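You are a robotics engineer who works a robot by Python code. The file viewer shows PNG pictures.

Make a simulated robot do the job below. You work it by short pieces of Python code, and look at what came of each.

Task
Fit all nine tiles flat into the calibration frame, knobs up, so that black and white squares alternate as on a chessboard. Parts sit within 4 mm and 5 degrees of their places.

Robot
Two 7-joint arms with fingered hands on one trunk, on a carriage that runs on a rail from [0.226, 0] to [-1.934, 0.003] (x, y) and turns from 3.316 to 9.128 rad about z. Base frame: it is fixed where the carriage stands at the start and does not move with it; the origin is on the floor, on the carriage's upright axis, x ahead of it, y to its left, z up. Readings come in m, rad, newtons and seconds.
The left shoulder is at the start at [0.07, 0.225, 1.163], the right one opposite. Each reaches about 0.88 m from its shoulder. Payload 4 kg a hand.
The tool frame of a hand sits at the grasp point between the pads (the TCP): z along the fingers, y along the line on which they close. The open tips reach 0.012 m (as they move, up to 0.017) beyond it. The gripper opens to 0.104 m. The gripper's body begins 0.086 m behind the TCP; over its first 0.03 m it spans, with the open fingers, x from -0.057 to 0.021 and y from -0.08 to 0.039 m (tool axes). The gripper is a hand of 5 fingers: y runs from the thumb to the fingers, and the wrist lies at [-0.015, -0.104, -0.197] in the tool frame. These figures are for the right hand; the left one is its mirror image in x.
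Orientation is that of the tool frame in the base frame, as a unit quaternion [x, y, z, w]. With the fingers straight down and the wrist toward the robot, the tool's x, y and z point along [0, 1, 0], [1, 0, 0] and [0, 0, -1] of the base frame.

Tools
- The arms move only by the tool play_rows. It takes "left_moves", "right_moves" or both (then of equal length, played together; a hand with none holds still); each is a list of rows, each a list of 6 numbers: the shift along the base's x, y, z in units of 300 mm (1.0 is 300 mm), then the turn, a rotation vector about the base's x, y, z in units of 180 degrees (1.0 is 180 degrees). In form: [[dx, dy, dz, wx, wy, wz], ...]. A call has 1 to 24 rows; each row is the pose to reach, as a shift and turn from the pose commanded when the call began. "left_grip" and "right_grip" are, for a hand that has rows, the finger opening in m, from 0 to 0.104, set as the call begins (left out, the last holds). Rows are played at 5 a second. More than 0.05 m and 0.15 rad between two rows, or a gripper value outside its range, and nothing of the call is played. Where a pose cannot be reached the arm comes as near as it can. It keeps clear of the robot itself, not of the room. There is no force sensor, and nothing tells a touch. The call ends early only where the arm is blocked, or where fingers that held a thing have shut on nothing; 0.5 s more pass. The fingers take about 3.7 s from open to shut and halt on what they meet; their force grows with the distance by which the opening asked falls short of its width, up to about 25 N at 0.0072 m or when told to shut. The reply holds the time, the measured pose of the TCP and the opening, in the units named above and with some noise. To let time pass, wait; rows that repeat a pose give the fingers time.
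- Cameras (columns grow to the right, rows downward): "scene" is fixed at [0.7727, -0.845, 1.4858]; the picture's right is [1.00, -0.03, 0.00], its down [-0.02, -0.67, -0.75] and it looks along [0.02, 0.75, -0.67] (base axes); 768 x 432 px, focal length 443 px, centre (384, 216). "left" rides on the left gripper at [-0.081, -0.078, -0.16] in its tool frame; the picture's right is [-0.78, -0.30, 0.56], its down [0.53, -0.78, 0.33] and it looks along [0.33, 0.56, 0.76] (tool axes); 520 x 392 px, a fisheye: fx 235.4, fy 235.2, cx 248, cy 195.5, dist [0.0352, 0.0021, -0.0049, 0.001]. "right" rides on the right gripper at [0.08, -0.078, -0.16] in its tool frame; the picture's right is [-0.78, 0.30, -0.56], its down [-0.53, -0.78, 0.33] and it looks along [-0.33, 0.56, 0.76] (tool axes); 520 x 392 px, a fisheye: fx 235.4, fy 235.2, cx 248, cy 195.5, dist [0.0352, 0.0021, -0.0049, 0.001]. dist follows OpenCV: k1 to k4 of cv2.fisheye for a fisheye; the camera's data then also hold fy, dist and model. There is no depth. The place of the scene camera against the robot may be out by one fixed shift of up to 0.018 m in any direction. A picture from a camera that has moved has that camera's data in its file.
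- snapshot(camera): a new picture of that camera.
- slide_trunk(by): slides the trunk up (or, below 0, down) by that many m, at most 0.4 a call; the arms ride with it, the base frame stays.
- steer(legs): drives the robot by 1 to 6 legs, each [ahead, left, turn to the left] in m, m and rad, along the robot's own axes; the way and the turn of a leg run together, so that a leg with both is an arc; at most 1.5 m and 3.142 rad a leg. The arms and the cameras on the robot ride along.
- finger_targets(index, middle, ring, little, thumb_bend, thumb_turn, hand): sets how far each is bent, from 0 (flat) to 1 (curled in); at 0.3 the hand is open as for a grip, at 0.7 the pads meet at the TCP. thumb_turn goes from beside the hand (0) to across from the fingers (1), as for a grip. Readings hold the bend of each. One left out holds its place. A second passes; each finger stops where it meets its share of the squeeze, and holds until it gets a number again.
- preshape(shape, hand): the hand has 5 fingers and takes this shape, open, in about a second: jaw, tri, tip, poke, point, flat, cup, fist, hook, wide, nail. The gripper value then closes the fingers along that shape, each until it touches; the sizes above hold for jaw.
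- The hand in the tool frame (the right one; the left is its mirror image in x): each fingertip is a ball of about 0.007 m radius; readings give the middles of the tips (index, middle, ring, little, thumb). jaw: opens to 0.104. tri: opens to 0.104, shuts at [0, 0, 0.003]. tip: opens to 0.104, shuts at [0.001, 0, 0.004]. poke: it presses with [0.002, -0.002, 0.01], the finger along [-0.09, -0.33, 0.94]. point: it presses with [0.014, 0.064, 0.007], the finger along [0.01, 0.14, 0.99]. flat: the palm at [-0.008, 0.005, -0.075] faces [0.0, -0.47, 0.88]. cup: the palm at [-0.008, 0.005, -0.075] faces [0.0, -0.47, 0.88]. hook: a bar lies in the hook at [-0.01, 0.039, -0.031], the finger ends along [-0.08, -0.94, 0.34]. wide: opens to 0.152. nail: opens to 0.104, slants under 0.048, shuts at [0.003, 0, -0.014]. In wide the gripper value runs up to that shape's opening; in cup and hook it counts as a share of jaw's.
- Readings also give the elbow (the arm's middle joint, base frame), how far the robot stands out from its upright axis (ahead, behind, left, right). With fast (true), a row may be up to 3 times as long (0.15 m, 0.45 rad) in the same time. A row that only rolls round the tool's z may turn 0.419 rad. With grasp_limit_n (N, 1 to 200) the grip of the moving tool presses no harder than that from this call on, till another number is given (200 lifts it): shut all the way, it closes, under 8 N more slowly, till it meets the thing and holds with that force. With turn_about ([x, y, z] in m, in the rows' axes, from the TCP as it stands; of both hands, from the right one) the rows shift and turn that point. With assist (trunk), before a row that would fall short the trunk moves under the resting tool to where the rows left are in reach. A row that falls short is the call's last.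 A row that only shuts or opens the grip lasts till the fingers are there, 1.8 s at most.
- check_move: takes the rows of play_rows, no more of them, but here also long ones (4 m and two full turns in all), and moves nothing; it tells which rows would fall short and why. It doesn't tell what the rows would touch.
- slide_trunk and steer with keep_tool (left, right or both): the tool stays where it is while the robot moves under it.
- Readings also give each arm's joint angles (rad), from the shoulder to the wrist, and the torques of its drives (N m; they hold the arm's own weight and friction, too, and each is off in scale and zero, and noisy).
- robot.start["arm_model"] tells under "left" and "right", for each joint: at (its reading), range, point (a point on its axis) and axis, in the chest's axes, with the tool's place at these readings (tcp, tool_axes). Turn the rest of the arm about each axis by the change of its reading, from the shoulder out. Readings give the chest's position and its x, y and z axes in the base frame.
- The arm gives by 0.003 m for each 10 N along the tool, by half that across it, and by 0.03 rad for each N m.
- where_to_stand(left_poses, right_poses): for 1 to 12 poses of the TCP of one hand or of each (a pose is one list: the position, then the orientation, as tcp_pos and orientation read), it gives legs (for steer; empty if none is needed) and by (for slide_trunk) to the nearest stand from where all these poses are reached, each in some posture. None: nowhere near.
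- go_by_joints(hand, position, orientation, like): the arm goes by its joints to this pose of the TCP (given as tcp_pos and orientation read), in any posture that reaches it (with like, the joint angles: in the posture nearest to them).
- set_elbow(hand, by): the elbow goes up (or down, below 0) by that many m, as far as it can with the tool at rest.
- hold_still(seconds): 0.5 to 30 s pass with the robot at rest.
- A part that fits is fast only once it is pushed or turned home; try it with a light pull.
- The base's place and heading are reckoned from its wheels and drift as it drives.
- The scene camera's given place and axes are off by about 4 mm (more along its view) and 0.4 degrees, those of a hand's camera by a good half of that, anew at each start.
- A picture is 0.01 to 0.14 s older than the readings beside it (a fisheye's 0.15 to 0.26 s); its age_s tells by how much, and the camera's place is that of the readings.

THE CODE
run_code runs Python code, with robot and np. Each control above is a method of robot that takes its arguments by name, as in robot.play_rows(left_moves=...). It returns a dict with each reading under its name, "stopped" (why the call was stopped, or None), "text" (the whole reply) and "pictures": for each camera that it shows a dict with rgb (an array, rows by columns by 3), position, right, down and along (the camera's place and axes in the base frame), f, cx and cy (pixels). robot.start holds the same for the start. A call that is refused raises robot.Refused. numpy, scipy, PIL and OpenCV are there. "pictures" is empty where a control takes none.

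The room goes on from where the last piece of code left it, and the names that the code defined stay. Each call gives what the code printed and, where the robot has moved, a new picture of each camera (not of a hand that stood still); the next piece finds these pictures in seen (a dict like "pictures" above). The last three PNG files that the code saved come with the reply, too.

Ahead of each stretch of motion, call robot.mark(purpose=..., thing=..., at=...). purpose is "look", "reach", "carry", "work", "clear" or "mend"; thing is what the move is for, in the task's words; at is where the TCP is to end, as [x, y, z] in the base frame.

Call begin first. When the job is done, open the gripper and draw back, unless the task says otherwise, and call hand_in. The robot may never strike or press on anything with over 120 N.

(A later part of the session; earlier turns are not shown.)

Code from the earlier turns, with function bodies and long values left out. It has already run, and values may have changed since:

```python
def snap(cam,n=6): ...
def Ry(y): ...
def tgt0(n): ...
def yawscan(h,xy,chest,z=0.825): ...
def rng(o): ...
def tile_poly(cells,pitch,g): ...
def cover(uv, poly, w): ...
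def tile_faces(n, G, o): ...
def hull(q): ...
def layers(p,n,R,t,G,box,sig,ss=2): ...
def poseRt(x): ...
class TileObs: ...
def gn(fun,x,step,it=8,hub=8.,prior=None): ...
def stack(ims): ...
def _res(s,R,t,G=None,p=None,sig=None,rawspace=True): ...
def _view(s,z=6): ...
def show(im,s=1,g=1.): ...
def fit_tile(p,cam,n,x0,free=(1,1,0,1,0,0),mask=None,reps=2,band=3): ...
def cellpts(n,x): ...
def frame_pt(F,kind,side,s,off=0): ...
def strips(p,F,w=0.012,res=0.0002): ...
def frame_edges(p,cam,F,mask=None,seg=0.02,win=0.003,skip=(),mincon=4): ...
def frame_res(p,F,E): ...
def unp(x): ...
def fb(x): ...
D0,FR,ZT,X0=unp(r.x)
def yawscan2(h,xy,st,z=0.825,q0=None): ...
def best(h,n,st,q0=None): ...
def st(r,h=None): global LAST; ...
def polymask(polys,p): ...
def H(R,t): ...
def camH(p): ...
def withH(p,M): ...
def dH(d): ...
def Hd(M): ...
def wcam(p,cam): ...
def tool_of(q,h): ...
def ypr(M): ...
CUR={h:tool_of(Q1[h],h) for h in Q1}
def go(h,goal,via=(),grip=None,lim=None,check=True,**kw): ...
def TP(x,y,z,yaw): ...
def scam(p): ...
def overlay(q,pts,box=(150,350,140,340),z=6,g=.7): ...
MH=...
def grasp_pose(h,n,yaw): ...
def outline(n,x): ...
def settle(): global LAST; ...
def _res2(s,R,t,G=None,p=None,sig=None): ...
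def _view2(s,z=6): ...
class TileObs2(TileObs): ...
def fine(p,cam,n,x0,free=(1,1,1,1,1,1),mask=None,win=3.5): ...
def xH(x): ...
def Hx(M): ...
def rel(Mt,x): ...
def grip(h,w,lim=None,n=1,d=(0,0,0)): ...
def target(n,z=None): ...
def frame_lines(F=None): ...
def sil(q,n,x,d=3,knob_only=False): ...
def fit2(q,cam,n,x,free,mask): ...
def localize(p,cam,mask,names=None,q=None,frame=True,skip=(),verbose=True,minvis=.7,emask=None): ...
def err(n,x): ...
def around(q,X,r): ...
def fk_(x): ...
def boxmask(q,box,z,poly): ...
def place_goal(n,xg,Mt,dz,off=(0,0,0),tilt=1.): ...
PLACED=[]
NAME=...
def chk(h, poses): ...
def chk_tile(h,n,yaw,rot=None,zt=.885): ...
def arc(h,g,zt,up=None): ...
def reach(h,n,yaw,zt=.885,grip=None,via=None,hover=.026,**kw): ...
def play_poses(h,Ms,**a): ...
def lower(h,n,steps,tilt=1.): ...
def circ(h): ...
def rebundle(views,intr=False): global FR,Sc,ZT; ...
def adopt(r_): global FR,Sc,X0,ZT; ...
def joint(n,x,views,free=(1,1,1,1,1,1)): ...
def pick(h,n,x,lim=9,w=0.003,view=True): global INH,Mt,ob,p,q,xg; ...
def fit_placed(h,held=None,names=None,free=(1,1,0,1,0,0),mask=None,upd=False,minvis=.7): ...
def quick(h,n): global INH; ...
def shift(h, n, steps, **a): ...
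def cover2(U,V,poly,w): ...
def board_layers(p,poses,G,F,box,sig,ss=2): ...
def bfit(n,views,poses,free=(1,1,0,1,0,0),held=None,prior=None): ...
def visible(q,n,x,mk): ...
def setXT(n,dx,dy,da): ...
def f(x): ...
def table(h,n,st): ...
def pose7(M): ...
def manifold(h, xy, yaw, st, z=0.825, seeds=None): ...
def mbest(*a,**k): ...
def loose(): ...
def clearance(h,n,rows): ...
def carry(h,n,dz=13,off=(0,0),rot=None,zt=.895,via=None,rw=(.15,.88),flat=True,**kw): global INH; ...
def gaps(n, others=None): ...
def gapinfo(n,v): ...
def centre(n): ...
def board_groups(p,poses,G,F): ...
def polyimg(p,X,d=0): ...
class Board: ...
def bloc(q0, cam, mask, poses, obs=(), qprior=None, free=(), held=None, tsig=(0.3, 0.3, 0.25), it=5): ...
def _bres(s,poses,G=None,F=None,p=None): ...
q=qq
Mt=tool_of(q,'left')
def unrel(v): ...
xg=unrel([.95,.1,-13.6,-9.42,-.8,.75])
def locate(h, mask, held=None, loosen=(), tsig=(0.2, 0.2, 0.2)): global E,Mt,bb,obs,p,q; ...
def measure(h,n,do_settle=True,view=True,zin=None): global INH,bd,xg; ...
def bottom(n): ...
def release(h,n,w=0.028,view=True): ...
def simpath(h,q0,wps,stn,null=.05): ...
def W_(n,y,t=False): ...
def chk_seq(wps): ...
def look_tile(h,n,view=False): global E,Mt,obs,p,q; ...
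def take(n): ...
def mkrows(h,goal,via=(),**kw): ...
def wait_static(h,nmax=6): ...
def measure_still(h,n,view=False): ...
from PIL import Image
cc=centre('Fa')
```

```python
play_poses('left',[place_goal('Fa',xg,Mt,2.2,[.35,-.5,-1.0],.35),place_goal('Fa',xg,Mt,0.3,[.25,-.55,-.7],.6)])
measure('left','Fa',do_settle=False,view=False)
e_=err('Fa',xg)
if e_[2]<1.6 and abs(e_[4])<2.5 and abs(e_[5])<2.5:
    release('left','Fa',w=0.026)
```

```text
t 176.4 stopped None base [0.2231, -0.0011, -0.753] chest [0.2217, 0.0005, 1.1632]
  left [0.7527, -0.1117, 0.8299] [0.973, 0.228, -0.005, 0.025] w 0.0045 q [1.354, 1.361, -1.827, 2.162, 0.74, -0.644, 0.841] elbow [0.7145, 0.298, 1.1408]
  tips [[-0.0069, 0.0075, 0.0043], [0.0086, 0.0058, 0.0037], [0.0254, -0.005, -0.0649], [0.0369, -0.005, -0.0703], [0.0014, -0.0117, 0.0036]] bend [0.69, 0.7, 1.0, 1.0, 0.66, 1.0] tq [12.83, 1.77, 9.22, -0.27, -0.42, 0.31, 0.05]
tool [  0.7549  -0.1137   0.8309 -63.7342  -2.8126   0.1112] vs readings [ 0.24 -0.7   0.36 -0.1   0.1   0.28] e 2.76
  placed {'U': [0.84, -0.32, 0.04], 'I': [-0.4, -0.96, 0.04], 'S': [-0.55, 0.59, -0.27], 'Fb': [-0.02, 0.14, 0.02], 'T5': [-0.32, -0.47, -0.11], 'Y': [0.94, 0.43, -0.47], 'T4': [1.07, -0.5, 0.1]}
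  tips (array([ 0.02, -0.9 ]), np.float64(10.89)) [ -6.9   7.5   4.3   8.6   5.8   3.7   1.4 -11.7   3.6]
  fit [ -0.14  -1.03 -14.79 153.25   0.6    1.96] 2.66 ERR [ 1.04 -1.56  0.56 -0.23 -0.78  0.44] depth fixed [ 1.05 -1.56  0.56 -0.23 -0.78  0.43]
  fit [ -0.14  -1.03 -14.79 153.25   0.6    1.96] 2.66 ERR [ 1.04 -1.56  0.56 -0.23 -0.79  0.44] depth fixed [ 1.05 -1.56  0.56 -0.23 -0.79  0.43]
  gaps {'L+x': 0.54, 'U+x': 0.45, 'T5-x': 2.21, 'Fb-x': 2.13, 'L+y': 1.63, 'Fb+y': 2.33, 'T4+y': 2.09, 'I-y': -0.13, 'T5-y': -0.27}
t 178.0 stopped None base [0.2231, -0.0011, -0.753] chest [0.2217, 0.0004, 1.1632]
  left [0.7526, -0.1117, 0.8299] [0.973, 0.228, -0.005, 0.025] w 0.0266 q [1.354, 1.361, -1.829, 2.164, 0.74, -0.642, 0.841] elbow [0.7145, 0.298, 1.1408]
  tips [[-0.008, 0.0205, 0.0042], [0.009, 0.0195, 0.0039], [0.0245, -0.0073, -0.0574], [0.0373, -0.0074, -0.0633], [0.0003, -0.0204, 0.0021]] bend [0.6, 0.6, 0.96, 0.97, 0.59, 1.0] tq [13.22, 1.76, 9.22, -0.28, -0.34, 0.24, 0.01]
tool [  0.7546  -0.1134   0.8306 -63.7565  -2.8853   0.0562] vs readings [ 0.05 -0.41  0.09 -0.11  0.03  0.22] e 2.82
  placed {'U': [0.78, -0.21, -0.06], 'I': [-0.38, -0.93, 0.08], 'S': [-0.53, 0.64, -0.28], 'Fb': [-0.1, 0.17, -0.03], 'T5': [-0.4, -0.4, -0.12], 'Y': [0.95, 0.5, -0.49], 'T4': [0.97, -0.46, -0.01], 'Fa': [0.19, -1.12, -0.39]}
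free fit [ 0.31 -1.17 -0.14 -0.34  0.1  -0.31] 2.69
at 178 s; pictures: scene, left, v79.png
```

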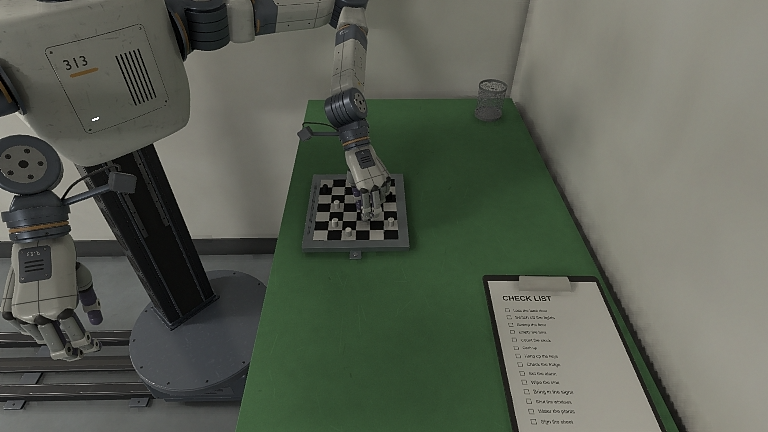

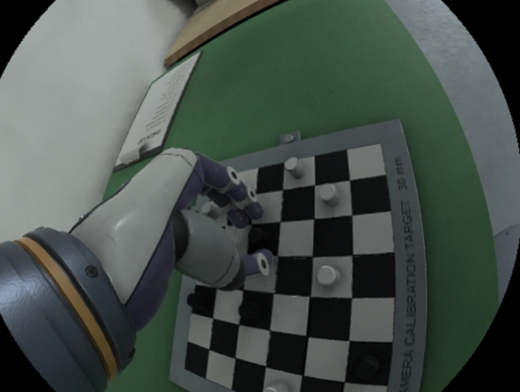

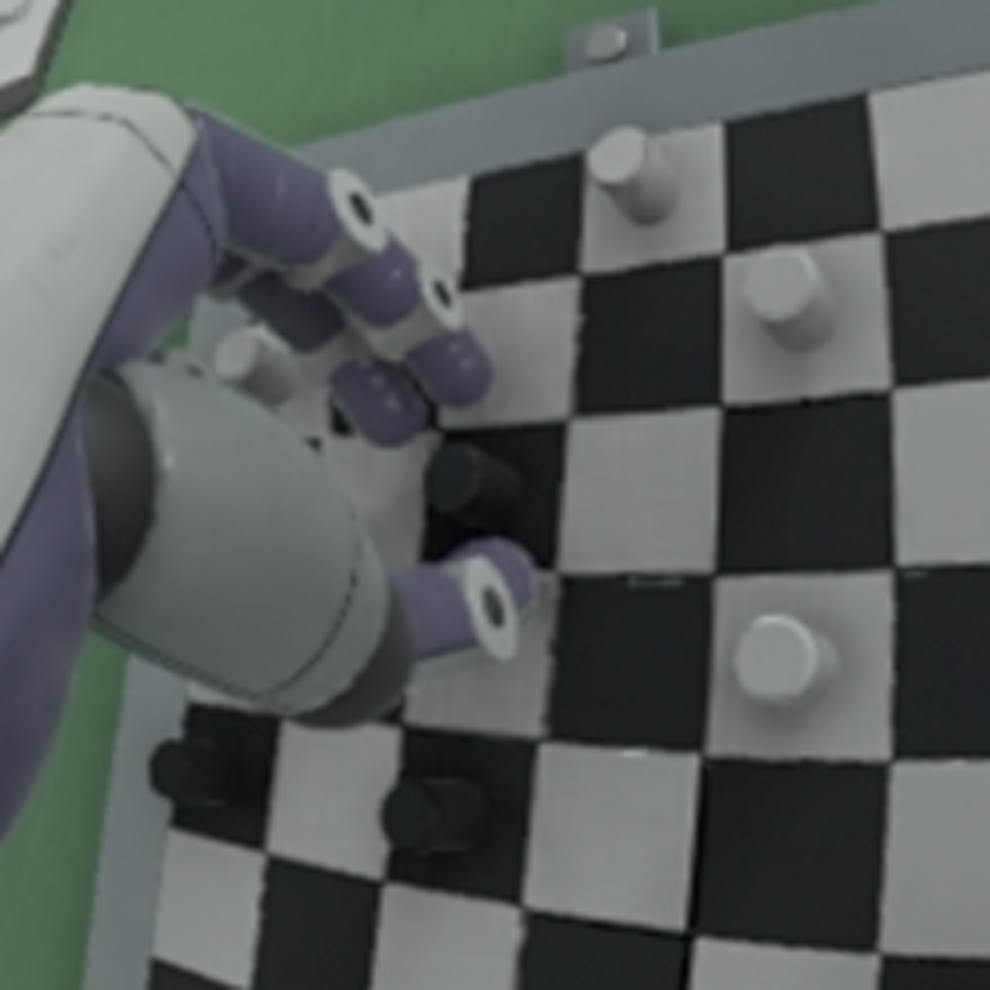

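```python
A=CUR['left'][:3,3].copy()
for g_ in [(.80,.03,.97,-64),(.86,0.0,.97,-64),(.86,0.0,.97,-80),(.88,-.02,.98,-70)]:
    g=TP(*g_); rows=mkrows('left',g,[A+[0,0,.04],A+[0,0,.08]])
    print(g_,len(rows),robot.check_move(left_moves=rows)['text'][:300])
```

```text
(0.8, 0.03, 0.97, -64) 8 every row is in reach
left fingertips at the last pose, as now bent (base frame): [[0.799, 0.011, 0.965], [0.815, 0.018, 0.965], [0.817, 0.05, 1.026], [0.827, 0.056, 1.032], [0.789, 0.051, 0.966]]
(0.86, 0.0, 0.97, -64) 8 every row is in reach
left fingertips at the last pose, as now bent (base frame): [[0.859, -0.019, 0.965], [0.875, -0.012, 0.965], [0.877, 0.02, 1.026], [0.887, 0.026, 1.032], [0.849, 0.021, 0.966]]
(0.86, 0.0, 0.97, -80) 8 every row is in reach
left fingertips at the last pose, as now bent (base frame): [[0.853, -0.019, 0.965], [0.87, -0.016, 0.965], [0.881, 0.014, 1.026], [0.892, 0.017, 1.032], [0.854, 0.023, 0.966]]
(0.88, -0.02, 0.98, -70) 8 every row is in reach
left fingertips at the last pose, as now bent (base frame): [[0.877, -0.039, 0.975], [0.893, -0.033, 0.975], [0.898, -0.003, 1.036], [0.909, 0.003, 1.042], [0.871, 0.002, 0.976]]
at 178 s; pictures: scene
```

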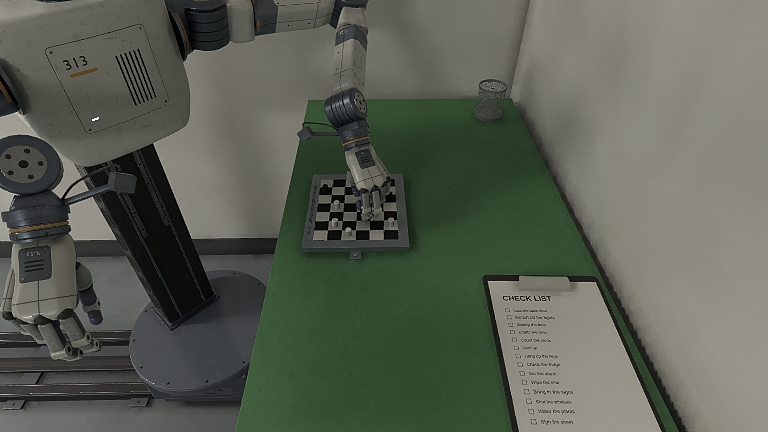

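```python
robot.mark(purpose='clear',thing=NAME['Fa'],at=[.84,.01,.96])
go('left',TP(.84,.01,.96,-64),via=[A+[0,0,.04],A+[0,0,.08]],grip=.07)
settle()
P_=locate('left',MH['left'])
show(overlay(q,[],box=around(q,np.r_[FR[:3]],130),z=4))
pS=scam(snap('scene')); show(overlay(pS,[],box=(296,420,160,262),z=10))
```

```text
8 rows t 180.1 stopped None base [0.223, -0.0011, -0.753] chest [0.2217, 0.0006, 1.1632]
  left [0.8381, 0.0119, 0.9571] [0.974, 0.229, 0.003, 0.002] w 0.0684 q [1.672, 1.724, -1.689, 2.051, 1.566, -0.909, -0.038] elbow [0.6341, 0.3834, 1.1602]
  tips [[-0.0079, 0.0421, 0.0034], [0.009, 0.042, 0.0027], [0.0244, -0.0074, -0.0564], [0.0357, -0.0095, -0.0616], [0.0, -0.043, 0.0034]] bend [0.43, 0.43, 0.95, 0.96, 0.45, 0.99] tq [7.35, -4.24, 10.58, -1.33, -0.08, 0.31, 0.06]
tool [  0.84     0.0094   0.9585 -63.667    0.0592  -0.3637] vs readings [ 1.21 -2.09  0.65 -0.05  0.04  0.13] e 2.23
  placed {'U': [0.9, -0.11, 0.09], 'I': [-0.25, -1.0, -0.06], 'S': [-0.54, 0.31, 0.06], 'Fb': [-0.09, 0.05, -0.11], 'T5': [-0.31, -0.42, -0.0], 'Y': [0.82, 0.3, -0.37], 'L': [0.96, -1.05, 0.05], 'T4': [0.96, -0.45, 0.16], 'Fa': [0.18, -1.09, -0.5]}
at 181 s; pictures: scene, left, v80.png, v81.png
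```

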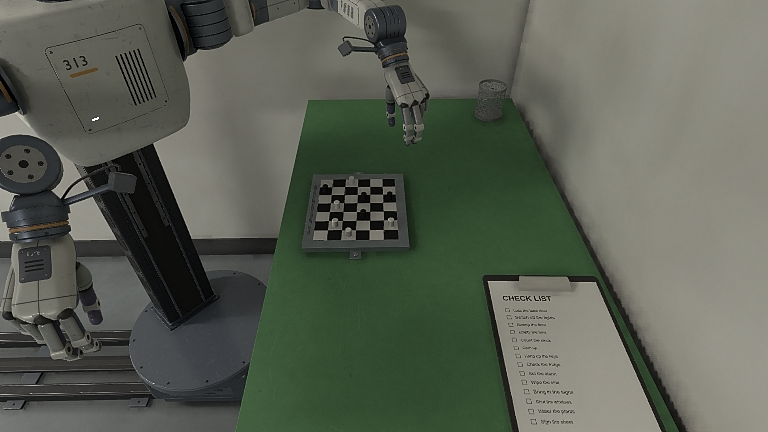

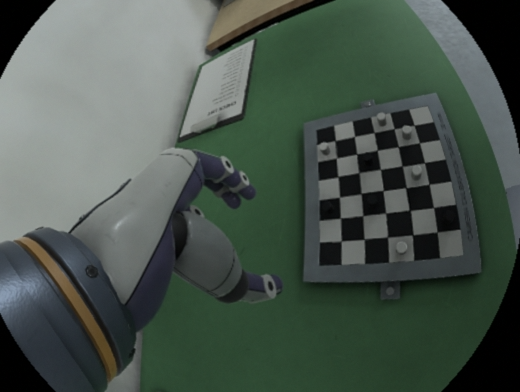

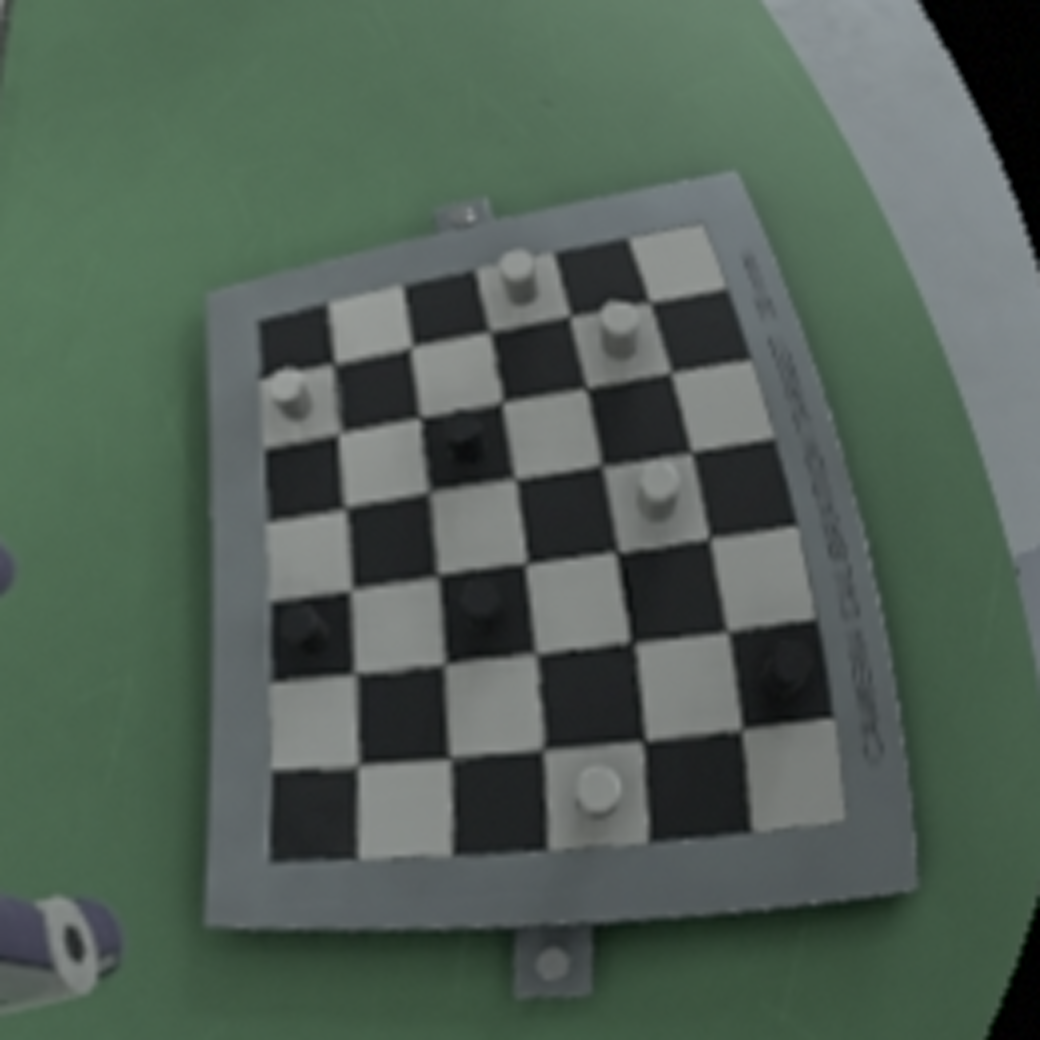

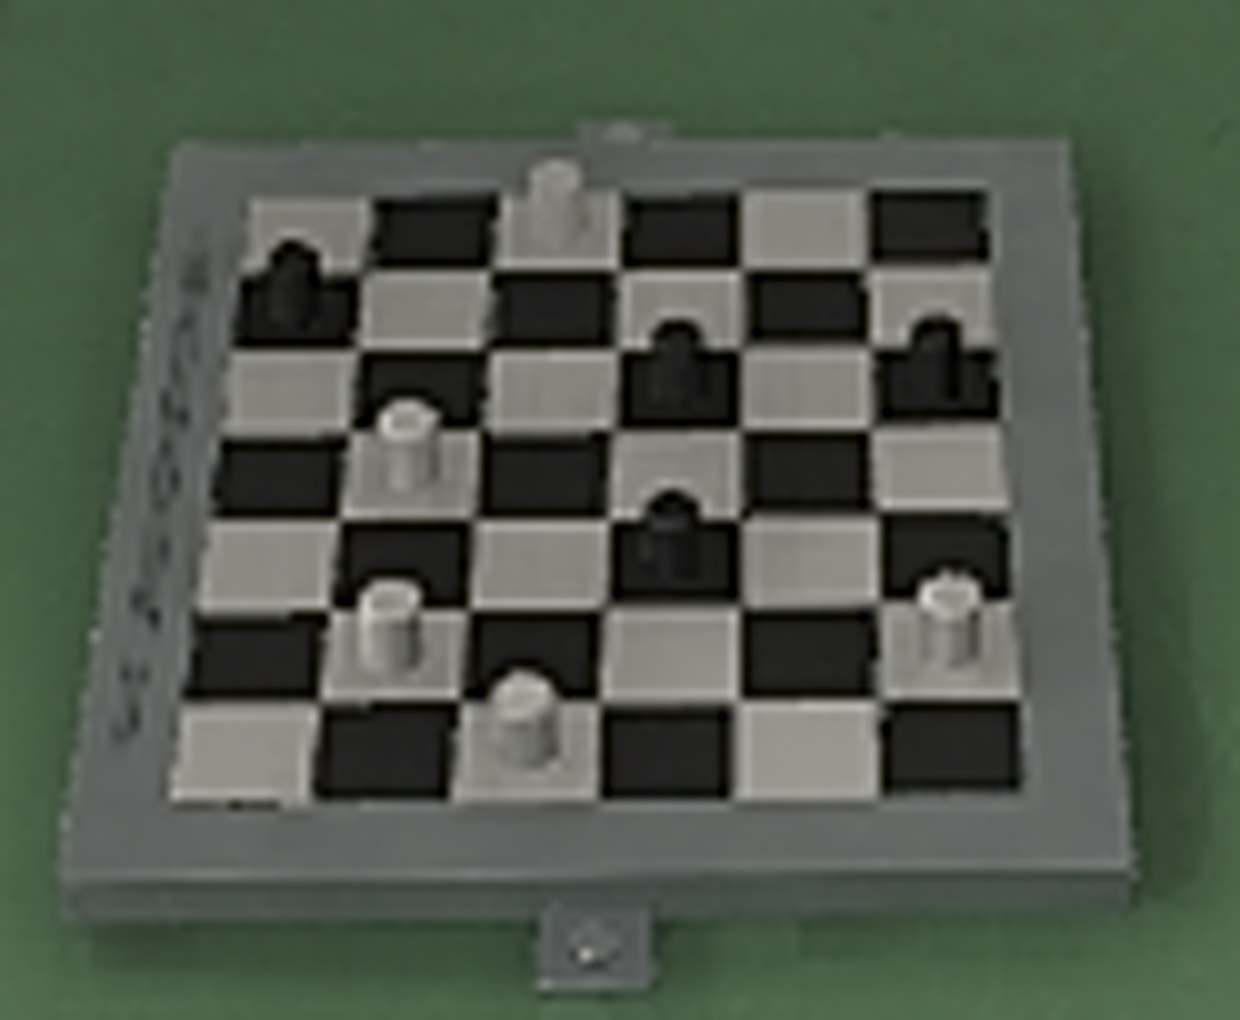

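```python
for n in PLACED:
    x,e,sd,_=bfit(n,[(q,'left',MH['left'],1)],P_,(1,1,1,1,1,1),held=n); print(n,err(n,x),round(e,2))
a=robot.start['pictures']['scene']['rgb']; b=robot.snapshot(camera='scene')['pictures']['scene']['rgb']
Image.fromarray(np.vstack([a,b])).resize((1152,1296)).save('cmp.png')
```

```text
U [ 1.12 -0.34 -0.78  0.04 -0.54  0.42] 2.56
I [-0.22 -0.81  0.4  -0.15  0.63  0.33] 2.44
S [-0.46  0.37 -0.71  0.04  2.7  -2.61] 2.47
Fb [-0.28 -0.38 -1.27  0.12  0.43 -0.82] 2.61
T5 [-0.69 -1.67 -1.99  0.08 -0.16 -0.16] 2.77
Y [ 0.8   0.38  0.49 -0.44  0.    0.39] 2.67
L [ 1.09 -1.4  -0.39  0.05  0.63 -1.14] 2.75
T4 [ 0.96 -0.45  0.03  0.27  0.44 -0.35] 2.73
Fa [ 0.21 -1.87 -1.41 -0.41 -0.31 -0.51] 2.76
at 181 s; pictures: cmp.png
```

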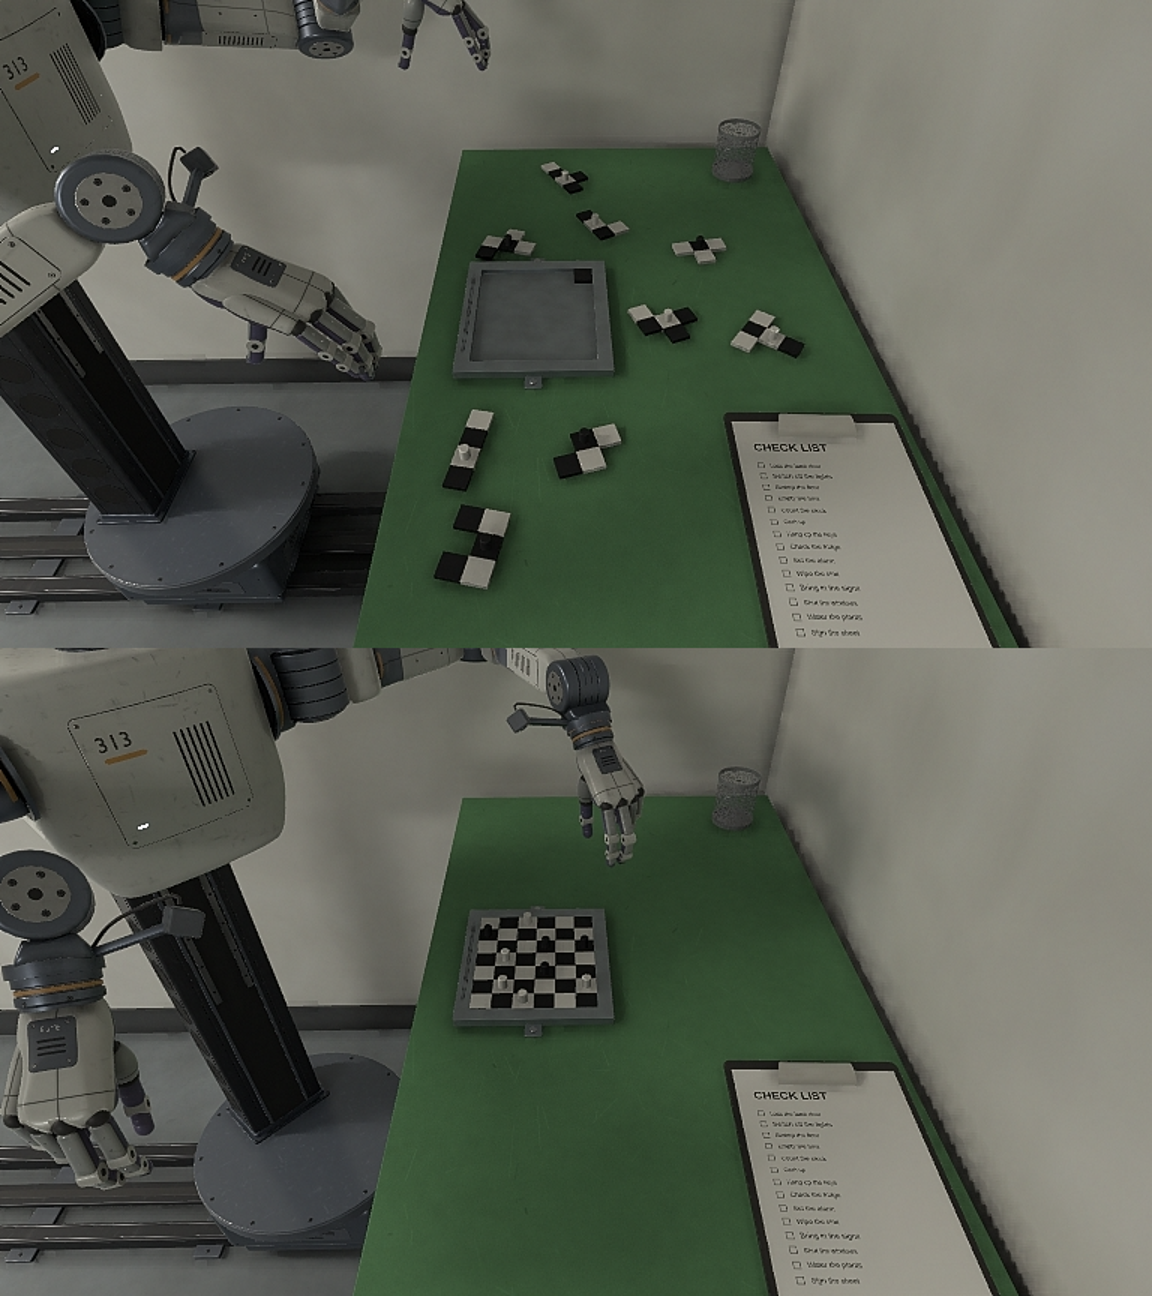

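```python
x,e,sd,_=bfit('S',[(q,'left',MH['left'],1)],P_,(1,1,1,1,1,1),held='S'); print('free',err('S',x),e,sd)
x0,e0,sd0,_=bfit('S',[(q,'left',MH['left'],1)],P_,(1,1,0,1,0,0),held='S'); print('flat',err('S',x0),e0)
show(overlay(pS,[(outline('S',x0),None)],box=(306,352,172,214),z=22))
show(overlay(pS,[],box=(306,352,172,214),z=22))
```

```text
free [-0.46  0.37 -0.71  0.04  2.7  -2.61] 2.46650015653221 [0.0001 0.0001 0.0004 0.1527 0.5256 0.6147]
flat [-0.52  0.28  0.    0.12  0.    0.  ] 2.6495367520549262
at 181 s; pictures: v82.png, v83.png
```

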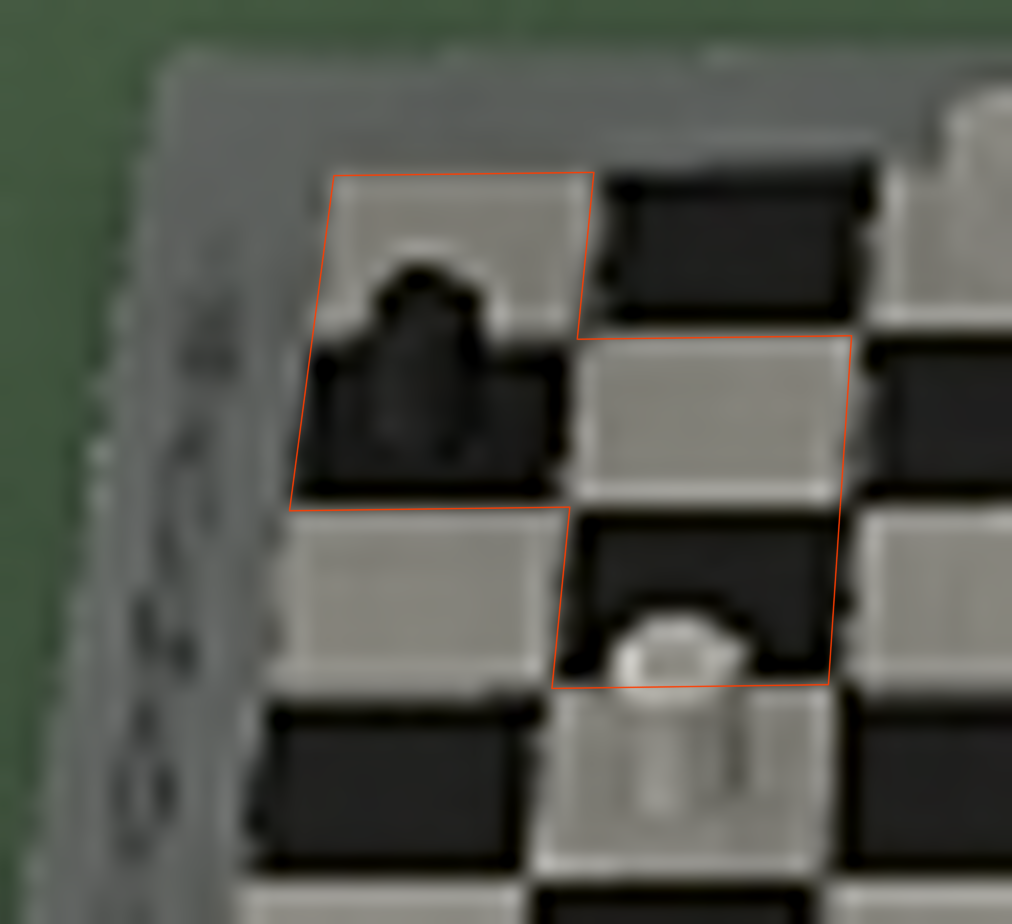

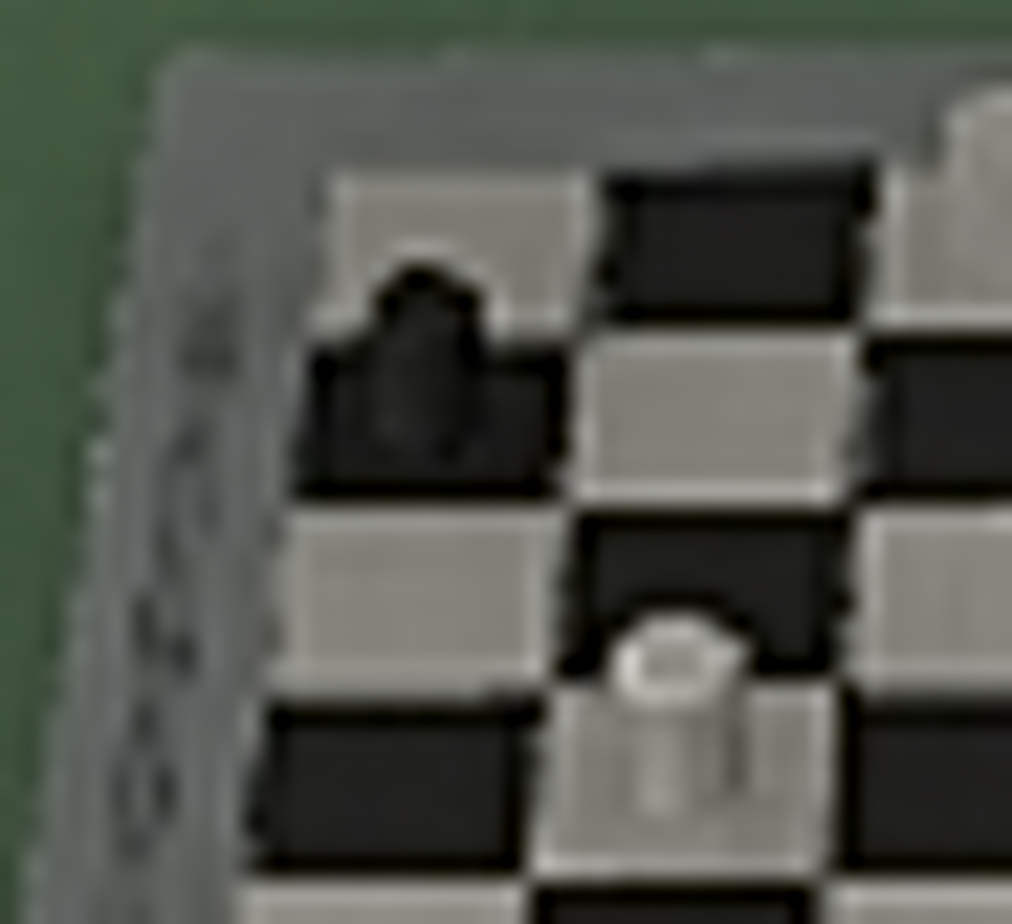

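Request:
hand_in()

```text
Handed in.
```

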